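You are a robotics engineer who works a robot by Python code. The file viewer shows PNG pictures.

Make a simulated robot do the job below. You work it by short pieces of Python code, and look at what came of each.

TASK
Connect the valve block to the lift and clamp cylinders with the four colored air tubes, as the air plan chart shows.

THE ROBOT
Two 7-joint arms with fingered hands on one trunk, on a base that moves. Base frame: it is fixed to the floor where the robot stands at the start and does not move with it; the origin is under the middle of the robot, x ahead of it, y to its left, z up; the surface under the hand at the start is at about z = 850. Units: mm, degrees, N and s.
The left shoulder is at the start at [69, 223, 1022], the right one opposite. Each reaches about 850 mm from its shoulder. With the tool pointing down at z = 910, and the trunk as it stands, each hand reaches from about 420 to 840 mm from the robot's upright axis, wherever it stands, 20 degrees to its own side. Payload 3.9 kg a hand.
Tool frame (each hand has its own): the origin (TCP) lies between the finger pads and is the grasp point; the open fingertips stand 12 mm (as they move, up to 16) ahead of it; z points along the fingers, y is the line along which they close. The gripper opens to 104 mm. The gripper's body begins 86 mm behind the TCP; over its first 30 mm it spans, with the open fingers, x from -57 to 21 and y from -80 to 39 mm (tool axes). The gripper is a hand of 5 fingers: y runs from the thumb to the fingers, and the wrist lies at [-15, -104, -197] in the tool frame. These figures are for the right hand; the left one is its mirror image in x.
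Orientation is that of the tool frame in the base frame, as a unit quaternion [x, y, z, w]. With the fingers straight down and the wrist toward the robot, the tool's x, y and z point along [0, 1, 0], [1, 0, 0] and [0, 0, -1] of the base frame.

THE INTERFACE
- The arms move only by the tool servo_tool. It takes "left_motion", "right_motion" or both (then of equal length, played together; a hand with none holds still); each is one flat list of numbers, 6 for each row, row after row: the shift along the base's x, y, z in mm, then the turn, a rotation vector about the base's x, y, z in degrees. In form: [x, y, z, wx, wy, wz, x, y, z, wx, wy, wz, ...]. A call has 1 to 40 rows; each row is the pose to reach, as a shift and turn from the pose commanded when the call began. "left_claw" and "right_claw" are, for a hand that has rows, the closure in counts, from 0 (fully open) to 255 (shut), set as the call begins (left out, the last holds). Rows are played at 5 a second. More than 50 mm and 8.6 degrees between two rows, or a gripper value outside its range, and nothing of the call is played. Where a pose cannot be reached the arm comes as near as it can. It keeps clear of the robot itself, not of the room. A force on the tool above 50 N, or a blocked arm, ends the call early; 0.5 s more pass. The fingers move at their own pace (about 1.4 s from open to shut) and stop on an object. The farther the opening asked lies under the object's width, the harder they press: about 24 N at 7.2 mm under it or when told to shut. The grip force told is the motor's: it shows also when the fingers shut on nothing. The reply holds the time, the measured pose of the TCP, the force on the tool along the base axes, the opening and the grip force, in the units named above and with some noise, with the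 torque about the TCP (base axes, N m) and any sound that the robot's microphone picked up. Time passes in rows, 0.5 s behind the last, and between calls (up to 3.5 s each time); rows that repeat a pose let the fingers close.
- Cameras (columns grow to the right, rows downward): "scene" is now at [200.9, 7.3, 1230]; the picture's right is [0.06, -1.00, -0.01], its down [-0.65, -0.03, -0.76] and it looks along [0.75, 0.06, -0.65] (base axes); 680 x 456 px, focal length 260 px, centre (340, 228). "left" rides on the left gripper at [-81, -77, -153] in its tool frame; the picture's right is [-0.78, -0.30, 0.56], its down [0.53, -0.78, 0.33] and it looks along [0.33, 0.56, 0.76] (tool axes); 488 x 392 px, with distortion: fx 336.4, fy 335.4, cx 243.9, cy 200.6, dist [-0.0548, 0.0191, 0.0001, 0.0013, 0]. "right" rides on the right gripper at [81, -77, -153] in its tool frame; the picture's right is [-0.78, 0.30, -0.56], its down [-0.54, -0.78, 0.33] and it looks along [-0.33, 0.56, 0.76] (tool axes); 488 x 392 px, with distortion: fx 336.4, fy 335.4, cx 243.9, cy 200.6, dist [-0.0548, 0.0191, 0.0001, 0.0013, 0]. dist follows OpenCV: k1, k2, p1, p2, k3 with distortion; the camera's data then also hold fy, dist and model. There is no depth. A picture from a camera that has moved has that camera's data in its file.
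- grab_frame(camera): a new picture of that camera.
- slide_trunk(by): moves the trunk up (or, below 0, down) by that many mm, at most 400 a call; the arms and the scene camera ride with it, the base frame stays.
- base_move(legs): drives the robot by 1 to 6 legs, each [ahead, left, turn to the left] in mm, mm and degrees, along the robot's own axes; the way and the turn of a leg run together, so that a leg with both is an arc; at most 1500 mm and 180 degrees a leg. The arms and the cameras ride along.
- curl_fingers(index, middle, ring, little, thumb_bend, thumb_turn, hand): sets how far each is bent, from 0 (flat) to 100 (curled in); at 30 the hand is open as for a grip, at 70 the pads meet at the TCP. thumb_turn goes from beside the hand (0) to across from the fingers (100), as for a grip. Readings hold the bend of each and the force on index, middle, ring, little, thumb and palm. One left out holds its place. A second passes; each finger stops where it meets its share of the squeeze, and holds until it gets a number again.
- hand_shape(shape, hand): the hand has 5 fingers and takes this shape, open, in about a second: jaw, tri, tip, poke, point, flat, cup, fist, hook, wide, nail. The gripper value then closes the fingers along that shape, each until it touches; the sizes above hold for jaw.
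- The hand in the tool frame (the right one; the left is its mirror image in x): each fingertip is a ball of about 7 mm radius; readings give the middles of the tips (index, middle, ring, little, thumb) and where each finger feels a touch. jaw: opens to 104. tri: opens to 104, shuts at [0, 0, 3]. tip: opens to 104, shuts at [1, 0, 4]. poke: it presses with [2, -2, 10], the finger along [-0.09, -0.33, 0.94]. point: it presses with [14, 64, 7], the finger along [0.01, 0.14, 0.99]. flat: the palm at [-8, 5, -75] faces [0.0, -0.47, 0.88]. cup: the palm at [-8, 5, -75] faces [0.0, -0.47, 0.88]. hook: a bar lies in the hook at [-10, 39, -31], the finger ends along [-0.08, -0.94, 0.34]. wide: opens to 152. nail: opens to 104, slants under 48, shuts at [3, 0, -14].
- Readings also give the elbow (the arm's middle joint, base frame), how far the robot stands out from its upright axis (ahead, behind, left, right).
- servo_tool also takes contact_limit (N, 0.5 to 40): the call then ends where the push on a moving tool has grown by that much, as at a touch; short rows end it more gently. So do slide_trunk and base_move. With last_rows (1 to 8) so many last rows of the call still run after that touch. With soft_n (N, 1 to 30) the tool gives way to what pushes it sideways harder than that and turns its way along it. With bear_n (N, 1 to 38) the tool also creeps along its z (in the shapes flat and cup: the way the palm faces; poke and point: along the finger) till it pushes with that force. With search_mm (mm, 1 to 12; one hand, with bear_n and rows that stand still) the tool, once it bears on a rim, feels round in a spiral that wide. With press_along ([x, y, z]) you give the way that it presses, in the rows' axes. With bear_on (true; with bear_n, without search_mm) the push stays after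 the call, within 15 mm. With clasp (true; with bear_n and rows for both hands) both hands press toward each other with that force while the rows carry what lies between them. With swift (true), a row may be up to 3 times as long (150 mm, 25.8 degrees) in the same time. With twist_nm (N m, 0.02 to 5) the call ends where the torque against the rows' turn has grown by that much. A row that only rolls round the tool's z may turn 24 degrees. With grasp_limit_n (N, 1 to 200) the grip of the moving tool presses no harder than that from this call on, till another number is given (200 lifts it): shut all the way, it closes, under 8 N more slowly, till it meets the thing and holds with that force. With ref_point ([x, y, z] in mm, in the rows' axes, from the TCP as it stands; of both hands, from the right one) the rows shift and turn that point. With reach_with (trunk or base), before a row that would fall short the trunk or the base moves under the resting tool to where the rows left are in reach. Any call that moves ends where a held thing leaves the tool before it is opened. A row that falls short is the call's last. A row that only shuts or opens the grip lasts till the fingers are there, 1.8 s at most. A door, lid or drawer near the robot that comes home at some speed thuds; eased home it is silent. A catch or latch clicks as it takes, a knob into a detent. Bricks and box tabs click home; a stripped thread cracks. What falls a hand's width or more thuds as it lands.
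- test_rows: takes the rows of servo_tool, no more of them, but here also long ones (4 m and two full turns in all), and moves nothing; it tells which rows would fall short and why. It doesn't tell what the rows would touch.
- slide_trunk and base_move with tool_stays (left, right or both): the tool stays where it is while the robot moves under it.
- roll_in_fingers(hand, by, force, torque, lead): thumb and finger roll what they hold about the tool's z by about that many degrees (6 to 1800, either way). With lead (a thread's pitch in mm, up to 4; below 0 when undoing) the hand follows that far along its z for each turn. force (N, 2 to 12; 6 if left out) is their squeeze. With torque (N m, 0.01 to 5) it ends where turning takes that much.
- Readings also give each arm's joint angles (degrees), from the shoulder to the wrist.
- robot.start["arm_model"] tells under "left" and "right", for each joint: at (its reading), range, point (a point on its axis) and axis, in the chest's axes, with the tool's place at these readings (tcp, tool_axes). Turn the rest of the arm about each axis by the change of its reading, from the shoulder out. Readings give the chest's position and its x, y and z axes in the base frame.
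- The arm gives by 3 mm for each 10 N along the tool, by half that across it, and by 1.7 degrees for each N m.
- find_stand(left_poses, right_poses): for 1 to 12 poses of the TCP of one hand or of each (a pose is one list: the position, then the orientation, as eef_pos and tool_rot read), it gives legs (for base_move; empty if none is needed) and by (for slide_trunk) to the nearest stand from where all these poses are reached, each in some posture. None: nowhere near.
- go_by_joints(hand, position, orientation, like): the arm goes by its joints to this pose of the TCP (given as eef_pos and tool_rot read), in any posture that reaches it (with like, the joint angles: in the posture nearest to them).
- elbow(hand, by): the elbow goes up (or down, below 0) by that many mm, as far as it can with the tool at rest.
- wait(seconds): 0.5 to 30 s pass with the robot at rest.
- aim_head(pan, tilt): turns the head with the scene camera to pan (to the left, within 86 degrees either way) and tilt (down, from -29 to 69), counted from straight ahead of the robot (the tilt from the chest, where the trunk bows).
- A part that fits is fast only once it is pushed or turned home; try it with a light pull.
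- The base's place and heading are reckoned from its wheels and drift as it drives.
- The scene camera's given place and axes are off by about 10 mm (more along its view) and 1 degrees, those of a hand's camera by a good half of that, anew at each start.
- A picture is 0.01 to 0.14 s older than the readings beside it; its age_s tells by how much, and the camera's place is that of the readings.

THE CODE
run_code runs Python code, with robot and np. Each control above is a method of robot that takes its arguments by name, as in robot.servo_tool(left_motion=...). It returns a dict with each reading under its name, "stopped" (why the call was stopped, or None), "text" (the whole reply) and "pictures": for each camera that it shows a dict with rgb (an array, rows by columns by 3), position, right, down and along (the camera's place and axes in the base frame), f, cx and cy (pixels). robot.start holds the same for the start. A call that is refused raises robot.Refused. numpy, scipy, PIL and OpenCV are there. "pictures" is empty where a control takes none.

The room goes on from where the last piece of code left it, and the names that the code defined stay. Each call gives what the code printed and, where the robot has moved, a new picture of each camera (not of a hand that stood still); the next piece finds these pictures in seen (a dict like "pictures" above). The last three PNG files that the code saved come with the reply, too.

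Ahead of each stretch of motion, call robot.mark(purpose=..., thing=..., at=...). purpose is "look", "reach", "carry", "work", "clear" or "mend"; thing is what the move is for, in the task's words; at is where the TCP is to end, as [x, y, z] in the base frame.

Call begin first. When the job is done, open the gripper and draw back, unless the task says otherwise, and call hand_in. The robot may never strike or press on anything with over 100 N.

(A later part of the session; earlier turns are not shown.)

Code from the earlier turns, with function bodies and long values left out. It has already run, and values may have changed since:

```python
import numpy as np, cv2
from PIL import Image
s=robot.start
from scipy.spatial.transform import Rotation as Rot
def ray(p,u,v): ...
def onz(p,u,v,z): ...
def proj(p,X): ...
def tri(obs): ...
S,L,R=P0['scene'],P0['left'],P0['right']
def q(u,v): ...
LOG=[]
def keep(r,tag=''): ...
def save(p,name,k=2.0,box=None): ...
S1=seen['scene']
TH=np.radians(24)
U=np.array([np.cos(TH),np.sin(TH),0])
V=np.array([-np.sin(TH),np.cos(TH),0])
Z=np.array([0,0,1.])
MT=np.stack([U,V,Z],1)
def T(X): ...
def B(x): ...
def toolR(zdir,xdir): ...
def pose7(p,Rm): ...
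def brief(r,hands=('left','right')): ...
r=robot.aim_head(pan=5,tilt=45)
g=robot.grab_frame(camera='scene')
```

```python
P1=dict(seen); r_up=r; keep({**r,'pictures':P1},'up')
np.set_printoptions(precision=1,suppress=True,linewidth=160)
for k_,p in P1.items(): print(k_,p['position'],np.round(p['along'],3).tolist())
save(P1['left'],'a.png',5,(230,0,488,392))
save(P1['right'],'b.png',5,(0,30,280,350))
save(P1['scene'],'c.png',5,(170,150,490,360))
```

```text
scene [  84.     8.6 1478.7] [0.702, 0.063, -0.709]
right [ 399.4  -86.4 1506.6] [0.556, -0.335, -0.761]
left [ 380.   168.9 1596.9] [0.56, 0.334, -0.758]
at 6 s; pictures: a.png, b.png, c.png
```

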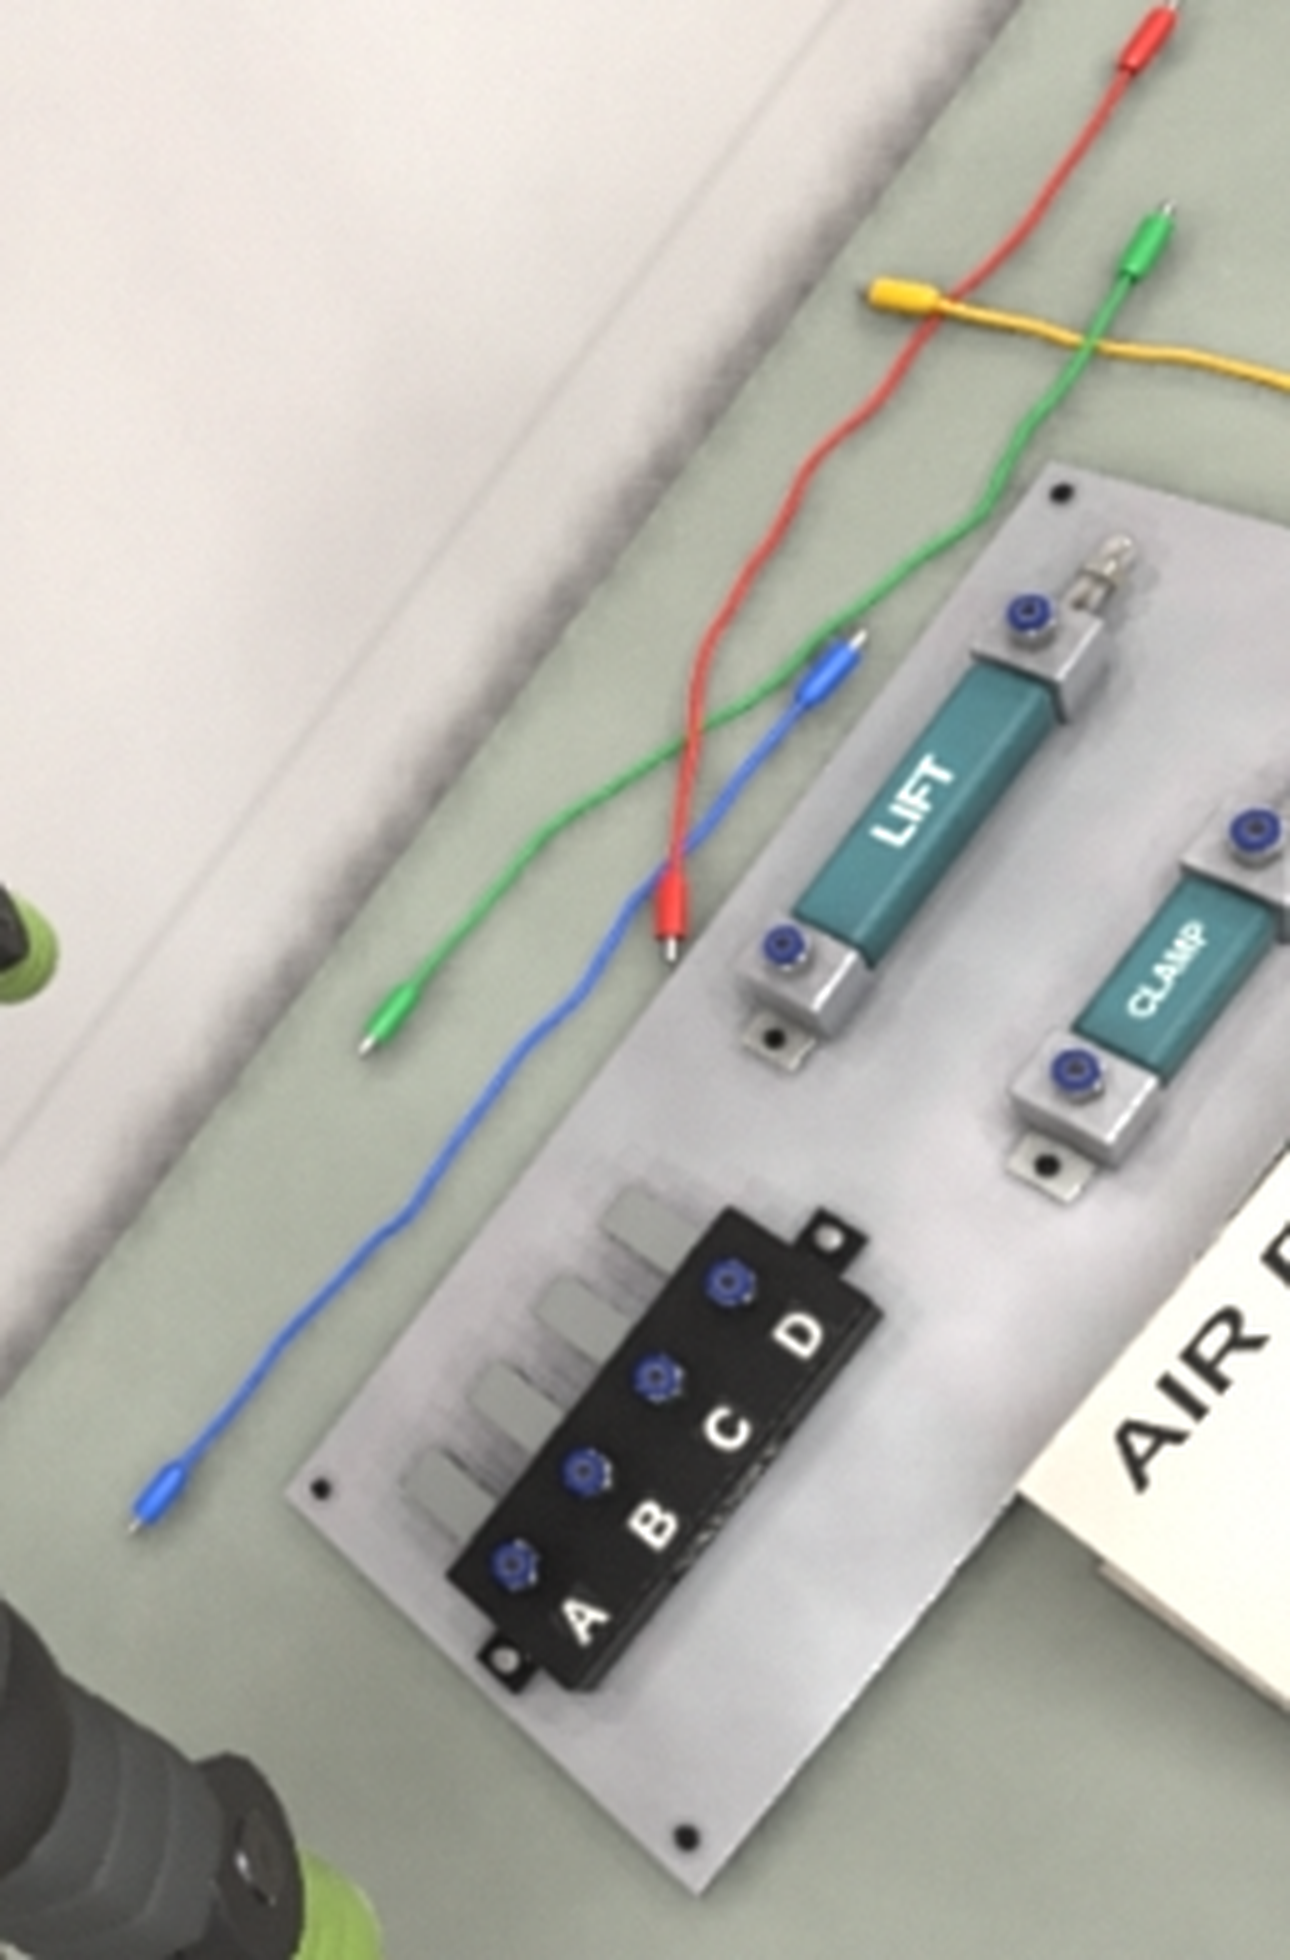

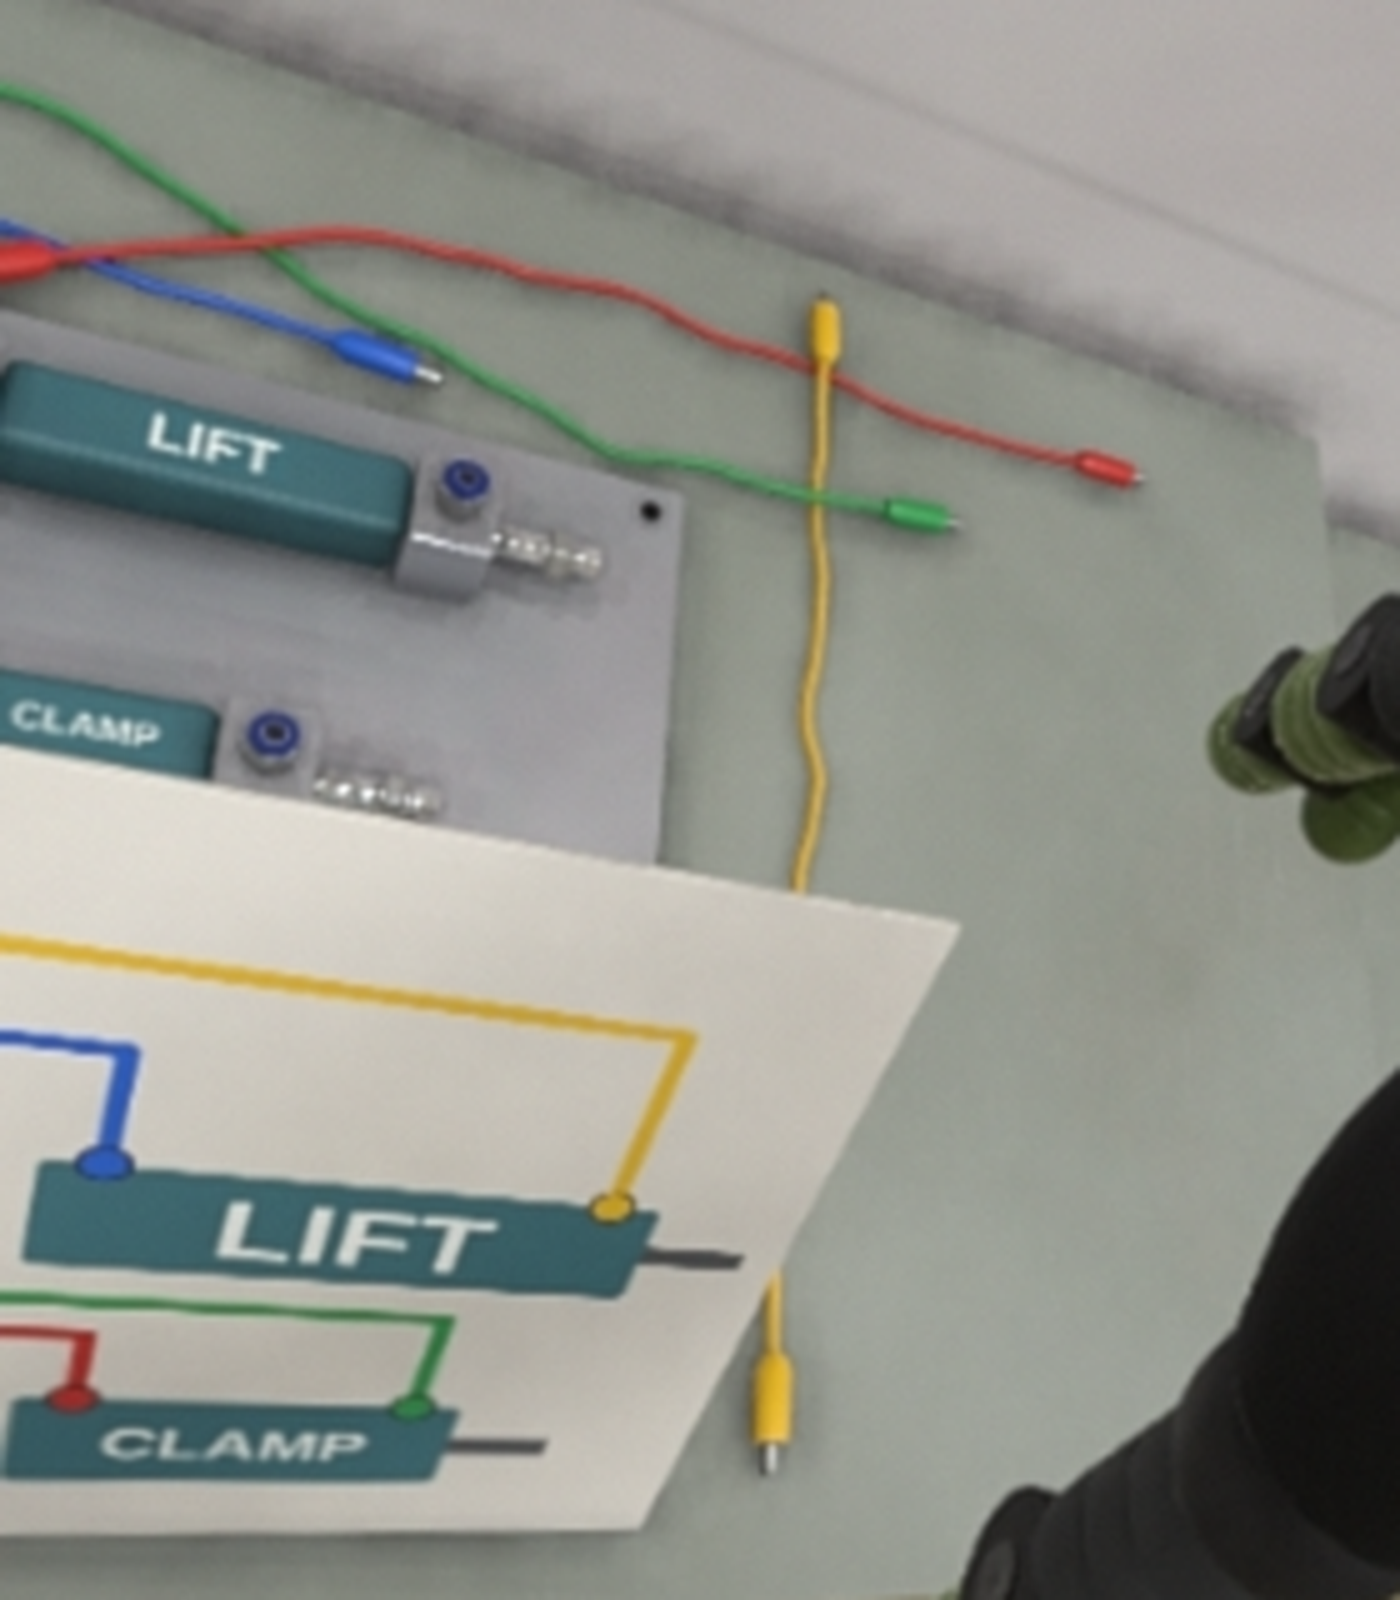

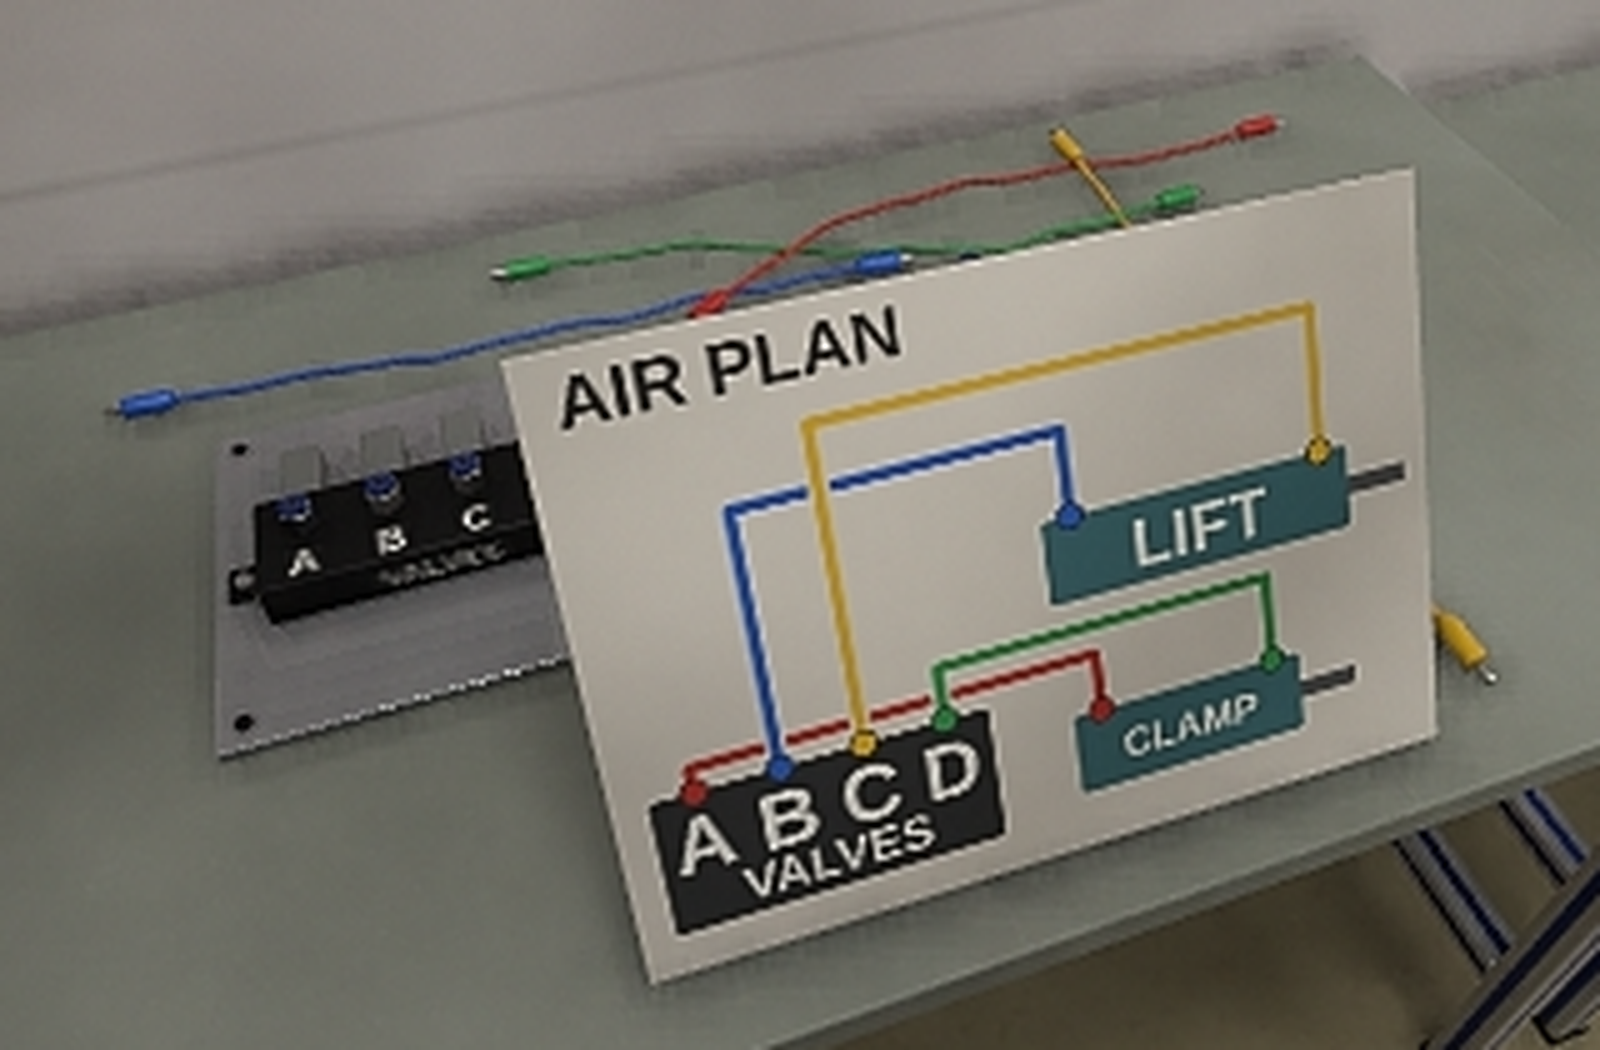

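```python
from scipy.optimize import least_squares
PICS={}  # name -> (cam, stand, pic)
OBS=[]   # (picname, landmark, u, v, sigma)
def addpic(name,cam,stand,p): PICS[name]=(cam,stand,p)
def addobs(name,d,x0=0,y0=0,k=1,sig=0.5):
    for lm,(u,v) in d.items():
        OBS[:]=[o for o in OBS if not(o[0]==name and o[1]==lm)]
        OBS.append((name,lm,x0+(u+.5)/k-.5,y0+(v+.5)/k-.5,sig))
addpic('S0','scene',0,S);addpic('L0','left',0,L);addpic('R0','right',0,R);addpic('Sd','scene',0,S1)
addpic('S1','scene',0,P1['scene']);addpic('L1','left',0,P1['left']);addpic('R1','right',0,P1['right'])
addobs('S0',dict(cTL=(461,368),cBR=(1299,744),cBL=(641,983),A=(394,594),B=(465,577),hFL=(328,760),hBL=(383,567),yN=(1331,697),bL=(295,548),mLrear=(1004,546),mLrod=(1206,496),mCrear=(1035,720),mCrod=(1172,677),mA=(673,800),mB=(753,776),mC=(828,752),mD=(901,731)),k=2.5)
addobs('L0',dict(cTL=(979,638),A=(688,745),B=(737,682),C=(785,617),D=(834,551),Lrear=(875,325),Lrod=(1040,99),Crear=(1067,388),Crod=(1194,217),hFL=(800,934),hBL=(586,702),hBR=(1066,45),fL=(875,398),fC=(1051,468),sL=(688,811),sR=(906,523),bR=(940,145),gL=(628,428),rL=(813,357)),k=2.5)
addobs('R0',dict(cTR=(797,320),cBR=(457,828),Lrod=(328,92),hBR=(433,155),bR=(298,56),gR=(616,189),rR=(716,180),yN=(540,786),mLrear=(85,496),mLrod=(488,565),mCrear=(52,717),mCrod=(314,732)),k=2.5)
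addobs('Sd',dict(cBL=(921,433),hFL=(677,159),mA=(1010,260),mB=(1101,260),mC=(1198,259),mD=(1297,259),mCrear=(1480,304)),k=2.5)
addobs('L1',dict(A=(513,1565),B=(585,1470),C=(656,1378),D=(729,1281),Lrear=(784,944),Lrod=(1030,611),Crear=(1075,1069),Crod=(1255,830),hBL=(321,1489),hFL=(686,1838),hBR=(1062,492),fL=(774,1038),fC=(1047,1165),sL=(505,1660),sR=(829,1238),cTL=(1018,1495),bL=(131,1530),gL=(362,1053),rL=(672,960),bR=(864,632),gR=(1171,203),yF=(858,293)),230,0,5)
addobs('R1',dict(Lrod=(465,479),Crod=(273,732),hBR=(651,511),cTR=(960,926),cBR=(640,1529),bR=(442,379),gR=(961,524),rR=(1144,478),yF=(825,293),yN=(768,1473),mLrear=(104,1164),mLrod=(611,1208),mCrear=(73,1398),mCrod=(412,1408)),0,30,5)
addobs('S1',dict(A=(294,505),B=(381,485),C=(465,464),hBL=(239,449),hFL=(243,722),cTL=(500,360),cTR=(1414,168),cBR=(1437,736),cBL=(655,984),bL=(106,413),gL=(493,275),bR=(913,259),rR=(1286,122),yN=(1494,682),mLrear=(1069,516),mLrod=(1318,451),mCrear=(1100,708),mCrod=(1272,658),mA=(693,792),mB=(779,768),mC=(862,743),mD=(944,719)),170,150,5)
CAL={c:np.zeros(6) for c in ('scene','left','right')}
STAND={0:np.zeros(3)}   # odometry frame -> world: dx,dy,dyaw(deg)
def corr(p,cam,cal=None,st=None):
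    c=CAL[cam] if cal is None else cal
    Rc=np.stack([p['right'],p['down'],p['along']],1).astype(float)
    uu,_,vv=np.linalg.svd(Rc);Rc=uu@vv
    pos=np.array(p['position'])+Rc@c[:3]; Rc=Rc@Rot.from_rotvec(np.radians(c[3:])).as_matrix()
    if st is not None:
        Rz=Rot.from_euler('z',st[2],degrees=True).as_matrix(); pos=Rz@pos+[st[0],st[1],0]; Rc=Rz@Rc
    o=dict(p);o.update(position=pos,right=Rc[:,0],down=Rc[:,1],along=Rc[:,2]);return o
LM={}
EXTRA=[]
def BA(verbose=True):
    names=sorted({o[1] for o in OBS}); names=[n for n in names if sum(o[1]==n for o in OBS)>=2]
    for n in names:
        if n not in LM: LM[n]=tri([(corr(PICS[o[0]][2],PICS[o[0]][0],st=STAND[PICS[o[0]][1]]),o[2],o[3]) for o in OBS if o[1]==n])[0]
    cams=list(CAL); sts=[k for k in STAND if k!=0]; pn=[n for n in PICS if any(o[0]==n for o in OBS)]
    ob={n:[o for o in OBS if o[0]==n and o[1] in names] for n in pn}
    x0=np.concatenate([CAL[c] for c in cams]+[STAND[k] for k in sts]+[np.zeros(6*len(pn))]+[LM[n] for n in names])
    def un(x):
        i=0;cal={};st={0:np.zeros(3)};pe={};lm={}
        for c in cams: cal[c]=x[i:i+6];i+=6
        for k in sts: st[k]=x[i:i+3];i+=3
        for n in pn: pe[n]=x[i:i+6];i+=6
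        for n in names: lm[n]=x[i:i+3];i+=3
        return cal,st,pe,lm
    def res(x,det=False):
        cal,st,pe,lm=un(x);out=[];D={}
        for n in pn:
            cam,k,p=PICS[n]
            if not ob[n]: continue
            e=proj(corr(p,cam,cal[cam]+pe[n],st[k]),np.array([lm[o[1]] for o in ob[n]]))-np.array([o[2:4] for o in ob[n]])
            D[n]=e; out.append((e/np.array([[o[4]] for o in ob[n]])).ravel())
        if det: return D
        for c in cams: out.append(cal[c]/(np.array([6,6,10,.7,.7,.7]) if c=='scene' else np.array([3.5,3.5,6,.45,.45,.45])))
        for k in sts: out.append(st[k]/np.array([40,40,3]))
        for n in pn: out.append(pe[n]/np.array([.3,.3,.3,.06,.06,.06]))
        for f in EXTRA: out.append(np.atleast_1d(f(lm,st,cal)))
        return np.concatenate(out)
    sol=least_squares(res,x0,loss='soft_l1',f_scale=2.,x_scale='jac',max_nfev=30)
    cal,st,pe,lm=un(sol.x);CAL.update(cal);STAND.update(st);LM.update(lm)
    D=res(sol.x,True)
    if verbose:
        for c in cams: print(c,np.round(CAL[c],2).tolist())
        for k in sts: print('stand',k,np.round(STAND[k],2).tolist())
        print({n:round(float(np.sqrt((e**2).mean())),2) for n,e in D.items()})
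        for n,e in D.items():
            for o,ee in zip(ob[n],e):
                if np.linalg.norm(ee)>3*o[4]: print('  big',n,o[1],ee)
EXTRA.append(lambda lm,st,cal: np.array([lm[a][2]-lm[b][2] for a,b in [('A','B'),('B','C'),('C','D'),('hFL','hBL'),('hBL','hBR'),('cTL','cTR'),('cBL','cBR'),('Lrear','Lrod'),('Crear','Crod'),('sL','sR'),('fL','fC')]])/0.2)
BA()
for n in LM: print(n,T(LM[n]))
```

```text
scene [1.06, 0.33, 4.41, 0.08, -0.6, -0.44]
left [-2.12, 1.92, -2.49, 0.26, 0.09, -0.25]
right [5.08, 4.07, -14.57, -0.2, 0.18, -0.07]
{'S0': 0.73, 'L0': 0.23, 'R0': 0.27, 'Sd': 0.59, 'S1': 0.46, 'L1': 0.29, 'R1': 0.4}
  big S0 cBR [ 1.  -3.5]
  big S0 mCrear [ 0.4 -1.6]
  big Sd hFL [-0.5  1.8]
  big S1 cBR [-0.7 -1.6]
  big R1 cBR [-1.7  0.4]
A [638.5 128.2 903.7]
B [639.1  79.6 903.7]
C [639.7  31.7 903.6]
Crear [ 583.5 -155.3  918.2]
Crod [ 584.7 -264.8  918.2]
D [640.5 -16.7 903.6]
Lrear [ 703.9 -144.2  915.7]
Lrod [ 706.5 -314.2  915.7]
bL [812.9 259.  853. ]
bR [ 791.4 -305.5  855.4]
cBL [323.4 -13.7 879.4]
cBR [ 323.7 -419.3  879.4]
cTL [ 483.6  -10.9 1118.9]
cTR [ 477.8 -430.5 1118.9]
fC [ 583.6 -128.8  862.8]
fL [ 703.8 -116.9  862.8]
gL [874.6  -4.6 853.4]
gR [ 797.9 -554.9  854.4]
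hBL [743.9 172.4 859.3]
hBR [ 752.  -398.8  859.3]
hFL [534.2 169.7 859.3]
mA [366.9 -48.7 952.4]
mB [365.6 -86.1 953.7]
mC [ 364.7 -123.5  955.4]
mCrear [ 363.1 -242.7  931.2]
mCrod [ 361.6 -334.3  928. ]
mD [ 364.6 -161.2  955. ]
mLrear [ 415.4 -239.6 1012.7]
mLrod [ 412.4 -368.2 1014.9]
rL [ 769.3 -124.7  854.6]
rR [ 857.3 -663.1  859.3]
sL [633.2 171.3 854.8]
sR [636.2 -58.3 854.8]
yF [ 915.  -477.1  848.1]
yN [ 343.4 -471.8  869.6]
at 6 s; pictures: none, as the robot has not moved
```

```python
for n in LM:
    line=n+': '
    for cam in CAL:
        ob=[(PICS[o[0]][2],o[2],o[3]) for o in OBS if o[1]==n and PICS[o[0]][0]==cam]
        if len(ob)>=2:
            X,e=tri(ob); line+=f'{cam} {T(X)} {e} | '
    print(line)
save(S,'a.png',8,(440,220,560,340))
save(P1['scene'],'b.png',10,(400,250,500,330))
```

```text
A: scene [627.5 118.9 913.9] [1.0, 1.0] | left [645.5 133.3 885.2] [1.5, 1.5] | 
B: scene [624.5  70.6 916.9] [0.5, 0.5] | left [647.2  83.6 881.9] [1.1, 1.1] | 
C: left [645.8  33.9 887. ] [1.7, 1.7] | 
Crear: left [ 581.7 -152.1  921.8] [1.6, 1.6] | 
Crod: left [ 582.7 -260.   921.6] [1.4, 1.4] | 
D: left [645.4 -15.9 890. ] [1.5, 1.5] | 
Lrear: left [ 704.7 -143.2  911.3] [1.7, 1.7] | 
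Lrod: left [ 706.1 -312.8  911.8] [1.4, 1.4] | right [ 712.1 -313.4  910.7] [0.4, 0.4] | 
bL: scene [797.5 244.5 864.9] [0.1, 0.1] | 
bR: left [ 791.1 -303.4  851.3] [1.7, 1.7] | right [ 797.2 -305.   849.9] [0.9, 0.9] | 
cBL: scene [314.5 -16.3 896.4] [1.4, 0.8, 2.1] | 
cBR: scene [ 322.7 -443.5  849.4] [0.7, 0.7] | right [ 335.7 -430.4  843. ] [0.5, 0.5] | 
cTL: scene [ 476.   -14.5 1123.4] [0.6, 0.6] | left [ 482.4  -10.3 1125. ] [2.1, 2.1] | 
cTR: right [ 487.3 -431.  1107.4] [0.5, 0.5] | 
fC: left [ 582.1 -126.   865.6] [1.4, 1.4] | 
fL: left [ 704.5 -115.6  858.4] [1.7, 1.7] | 
gL: left [879.2  -3.2 844.4] [2.0, 2.0] | 
gR: right [ 803.6 -551.3  848.2] [0.6, 0.6] | 
hBL: scene [730.7 161.  869.5] [0.1, 0.1] | left [751.7 178.  844.2] [1.1, 1.1] | 
hBR: left [ 751.6 -395.7  855.9] [1.4, 1.4] | right [ 760.5 -398.6  849.8] [0.6, 0.6] | 
hFL: scene [519.9 157.  877.3] [0.8, 2.2, 1.5] | left [539.4 178.7 831.8] [0.4, 0.4] | 
mA: scene [357.5 -50.3 965.4] [0.0, 0.6, 0.6] | 
mB: scene [355.2 -86.7 967.7] [0.3, 0.3, 0.6] | 
mC: scene [ 354.6 -123.3  968.5] [1.2, 0.5, 1.6] | 
mCrear: scene [ 348.2 -235.9  948.6] [2.8, 2.4, 3.5] | right [ 373.1 -244.1  926.8] [0.3, 0.3] | 
mCrod: scene [ 363.3 -348.8  913.7] [1.3, 1.3] | right [ 372.9 -336.2  912.3] [0.5, 0.5] | 
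mD: scene [ 355.8 -161.2  965.8] [1.9, 1.6, 2.6] | 
mLrear: scene [ 411.3 -243.8 1012.7] [1.9, 1.9] | right [ 424.  -241.1 1007. ] [0.1, 0.1] | 
mLrod: scene [ 410.1 -376.9 1011.8] [1.7, 1.7] | right [ 423.2 -370.1 1001.3] [0.5, 0.5] | 
rL: left [ 770.  -123.5  850. ] [1.2, 1.2] | 
rR: right [ 870.4 -663.8  845.8] [0.5, 0.5] | 
sL: left [634.2 173.4 850.5] [1.1, 1.1] | 
sR: left [631.9 -55.4 863.6] [2.0, 2.0] | 
yF: 
yN: scene [ 340.3 -490.8  855. ] [2.4, 2.4] | right [ 355.1 -475.6  849.8] [1.2, 1.2] |
at 6 s; pictures: a.png, b.png
```

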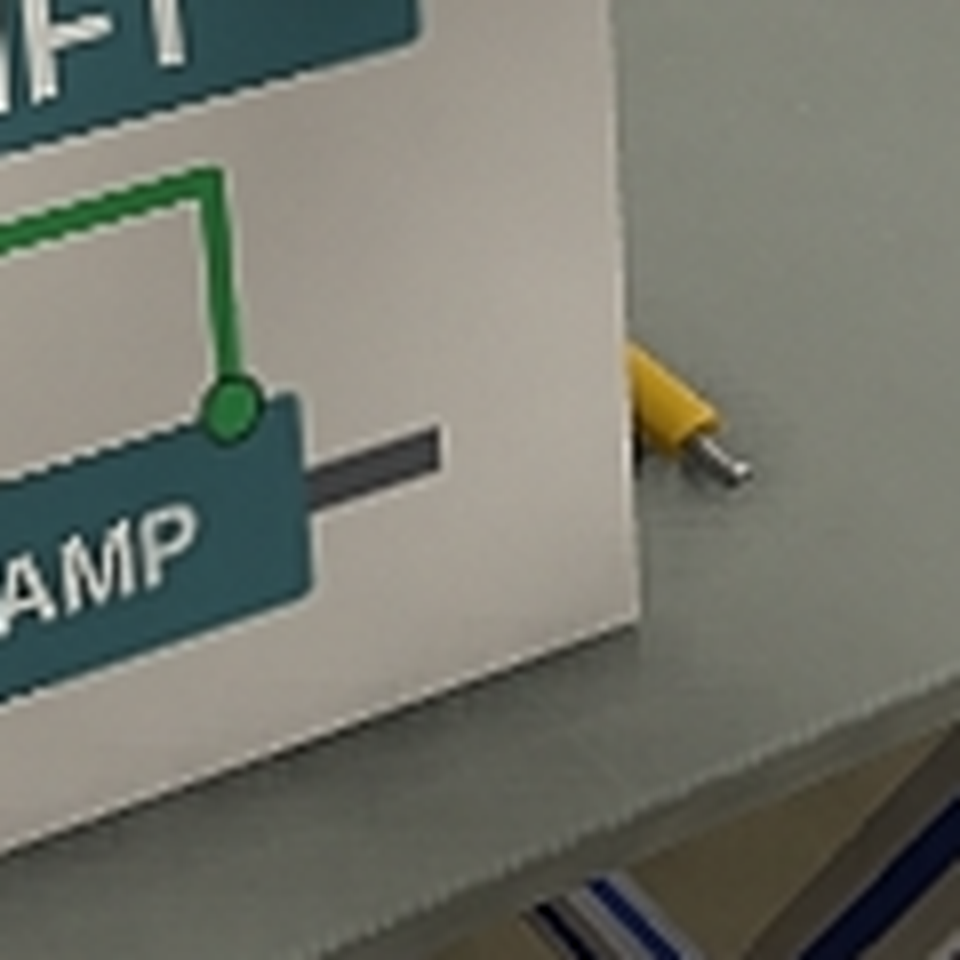

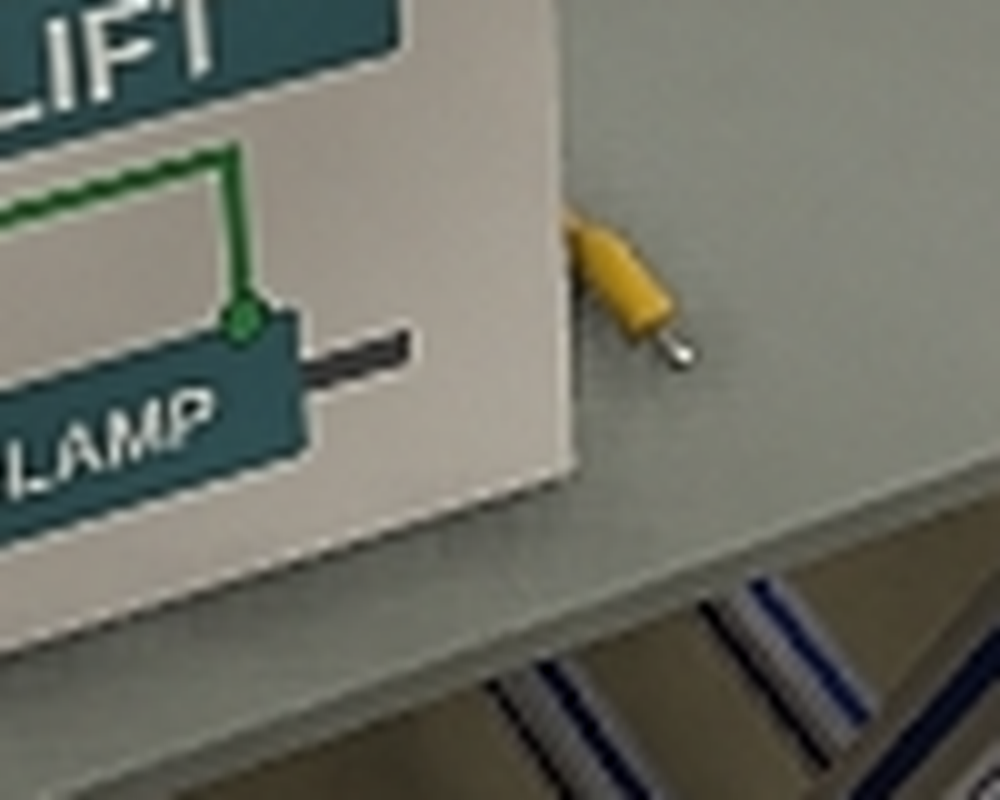

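```python
for cam in ('left','right','scene'):
    ps=[robot.grab_frame(camera=cam)['pictures'][cam] for i in range(5)]
    for p in [P1[cam]]+ps: print(cam,np.round(p['position'],2).tolist(),np.round(p['along'],4).tolist(),np.round(p['right'],4).tolist(),p['age_s'])
    a=cv2.cvtColor(P1[cam]['rgb'],cv2.COLOR_RGB2GRAY).astype(np.float32)
    print([np.round(cv2.phaseCorrelate(a,cv2.cvtColor(p['rgb'],cv2.COLOR_RGB2GRAY).astype(np.float32))[0],2).tolist() for p in ps])
print(r_up['left_tool_rot'],r_up['right_tool_rot'])
```

```text
left [380.0, 168.9, 1596.9] [0.5598, 0.3342, -0.7582] [-0.2944, -0.7752, -0.559] 0.041
left [380.0, 168.9, 1596.9] [0.5598, 0.3342, -0.7582] [-0.2944, -0.7752, -0.559] 0.041
left [380.0, 168.9, 1596.9] [0.5598, 0.3342, -0.7582] [-0.2944, -0.7752, -0.559] 0.041
left [380.0, 168.9, 1596.9] [0.5598, 0.3342, -0.7582] [-0.2944, -0.7752, -0.559] 0.041
left [380.0, 168.9, 1596.9] [0.5598, 0.3342, -0.7582] [-0.2944, -0.7752, -0.559] 0.041
left [380.0, 168.9, 1596.9] [0.5598, 0.3342, -0.7582] [-0.2944, -0.7752, -0.559] 0.041
[[0.01, 0.01], [-0.0, 0.0], [0.0, 0.01], [0.0, 0.01], [0.01, 0.01]]
right [399.4, -86.4, 1506.6] [0.5558, -0.3348, -0.7609] [0.296, -0.7756, 0.5575] 0.044
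right [399.4, -86.4, 1506.6] [0.5558, -0.3348, -0.7609] [0.296, -0.7756, 0.5575] 0.044
right [399.4, -86.4, 1506.6] [0.5558, -0.3348, -0.7609] [0.296, -0.7756, 0.5575] 0.044
right [399.4, -86.4, 1506.6] [0.5558, -0.3348, -0.7609] [0.296, -0.7756, 0.5575] 0.044
right [399.4, -86.4, 1506.6] [0.5558, -0.3348, -0.7609] [0.296, -0.7756, 0.5575] 0.044
right [399.4, -86.4, 1506.6] [0.5558, -0.3348, -0.7609] [0.296, -0.7756, 0.5575] 0.044
[[-0.0, 0.0], [0.0, 0.01], [0.0, 0.0], [0.0, 0.0], [0.0, 0.01]]
scene [84.0, 8.6, 1478.7] [0.7024, 0.0626, -0.7091] [0.0889, -0.996, 0.0001] 0.039
scene [84.0, 8.6, 1478.7] [0.7024, 0.0626, -0.7091] [0.0889, -0.996, 0.0001] 0.039
scene [84.0, 8.6, 1478.7] [0.7024, 0.0626, -0.7091] [0.0889, -0.996, 0.0001] 0.039
scene [84.0, 8.6, 1478.7] [0.7024, 0.0626, -0.7091] [0.0889, -0.996, 0.0001] 0.039
scene [84.0, 8.6, 1478.7] [0.7024, 0.0626, -0.7091] [0.0889, -0.996, 0.0001] 0.039
scene [84.0, 8.6, 1478.7] [0.7024, 0.0626, -0.7091] [0.0889, -0.996, 0.0001] 0.039
[[-0.0, -0.0], [-0.0, -0.0], [-0.0, -0.0], [0.0, -0.01], [0.0, -0.0]]
[0.706, 0.708, 0.001, 0.001] [0.707, 0.707, -0.001, -0.001]
at 6 s; pictures: none, as the robot has not moved
```

```python
AM=s['arm_model']
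def rotm(a,th):
    a=np.array(a,float);a/=np.linalg.norm(a);return Rot.from_rotvec(a*np.radians(th)).as_matrix()
def fk_raw(h,qq):
    m=AM[h];Rr=np.eye(3);t=np.zeros(3);pts=[];axs=[]
    for i in range(7):
        p=np.array(m['point'][i]);a=np.array(m['axis'][i])
        pts.append(Rr@p+t);axs.append(Rr@a)
        Ri=rotm(a,qq[i]-m['at'][i]); t=Rr@(p-Ri@p)+t; Rr=Rr@Ri
    return np.array(pts),np.array(axs),Rr@np.array(m['tcp'])+t,Rr@np.array(m['tool_axes']).T
for h in ('left','right'):
    pts,axs,tcp,Rt=fk_raw(h,np.zeros(7))
    print(h);print(pts);print(np.round(axs,3).tolist());print(tcp,np.round(Rt.T,3).tolist()); print('wrist in tool',Rt.T@(pts[5]-tcp))
    pts,axs,tcp,Rt=fk_raw(h,r_up[h+'_joint angles']); Rc=np.array(r_up['chest axes']).T; c=np.array(r_up['chest position'])
    print('check',Rc@tcp+c,r_up[h+'_eef_pos'],Rc@pts[3]+c,r_up[h+'_elbow'],np.degrees((Rot.from_matrix(Rc@Rt)*Rot.from_quat(r_up[h+'_tool_rot']).inv()).as_rotvec()))
import time,os; print(os.cpu_count())
t=robot.test_rows(left_motion=[200,0,-560,0,0,0]); print(t)
```

```text
left
[[  37.8  153.2    0.4]
 [  37.8  222.7    0.4]
 [  37.9  222.8  -97.9]
 [  58.4  222.8 -327.2]
 [  38.6  222.8 -424. ]
 [  39.   222.9 -629.6]
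 [  39.1  222.9 -684.5]]
[[0.0, -1.0, -0.0], [1.0, 0.0, 0.002], [-0.002, -0.0, 1.0], [0.0, -1.0, -0.0], [-0.002, -0.0, 1.0], [0.0, -1.0, -0.0], [-0.002, -0.0, 1.0]]
[   4.1  207.9 -850. ] [[-0.0, 1.0, 0.0], [0.8, 0.0, -0.6], [-0.6, 0.0, -0.8]]
wrist in tool [  15.  -104.4 -197.2]
check [ 454.4  248.4 1444.7] [456.1, 248.8, 1444.5] [ 242.5  417.9 1403.6] [243.7, 417.5, 1401.3] [ 0.1 -0.1 -0.2]
right
[[  37.9 -153.9    0.3]
 [  37.8 -223.4    0.3]
 [  38.1 -223.4  -97.9]
 [  58.6 -223.3 -327.3]
 [  38.8 -223.3 -424.1]
 [  39.2 -223.4 -629.7]
 [  39.3 -223.3 -684.6]]
[[0.0, -1.0, -0.0], [-1.0, -0.0, -0.002], [0.002, 0.0, -1.0], [0.0, -1.0, -0.0], [0.002, 0.0, -1.0], [0.0, -1.0, -0.0], [0.002, 0.0, -1.0]]
[   4.3 -208.3 -850.1] [[-0.0, 1.0, 0.0], [0.8, 0.0, -0.6], [-0.6, 0.0, -0.8]]
wrist in tool [ -15.1 -104.4 -197.2]
check [ 474.3 -167.9 1357. ] [474.7, -167.2, 1354.5] [ 263.1 -406.9 1379.5] [262.1, -408.6, 1376.9] [ 0.1 -0.2 -0. ]
2
{'stopped': None, 'text': 'every row is in reach\nleft fingertips at the last pose, as now bent (base frame): [[712.0, 243.0, 882.0], [713.0, 260.0, 881.0], [714.0, 277.0, 885.0], [711.0, 292.0, 904.0], [595.0, 249.0, 883.0]]', 'every row is in reach': '', 'left fingertips at the last pose, as now bent (base frame)': [[712.0, 243.0, 882.0], [713.0, 260.0, 881.0], [714.0, 277.0, 885.0], [711.0, 292.0, 904.0], [595.0, 249.0, 883.0]], 'pictures': {}}
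at 6 s; pictures: scene
```

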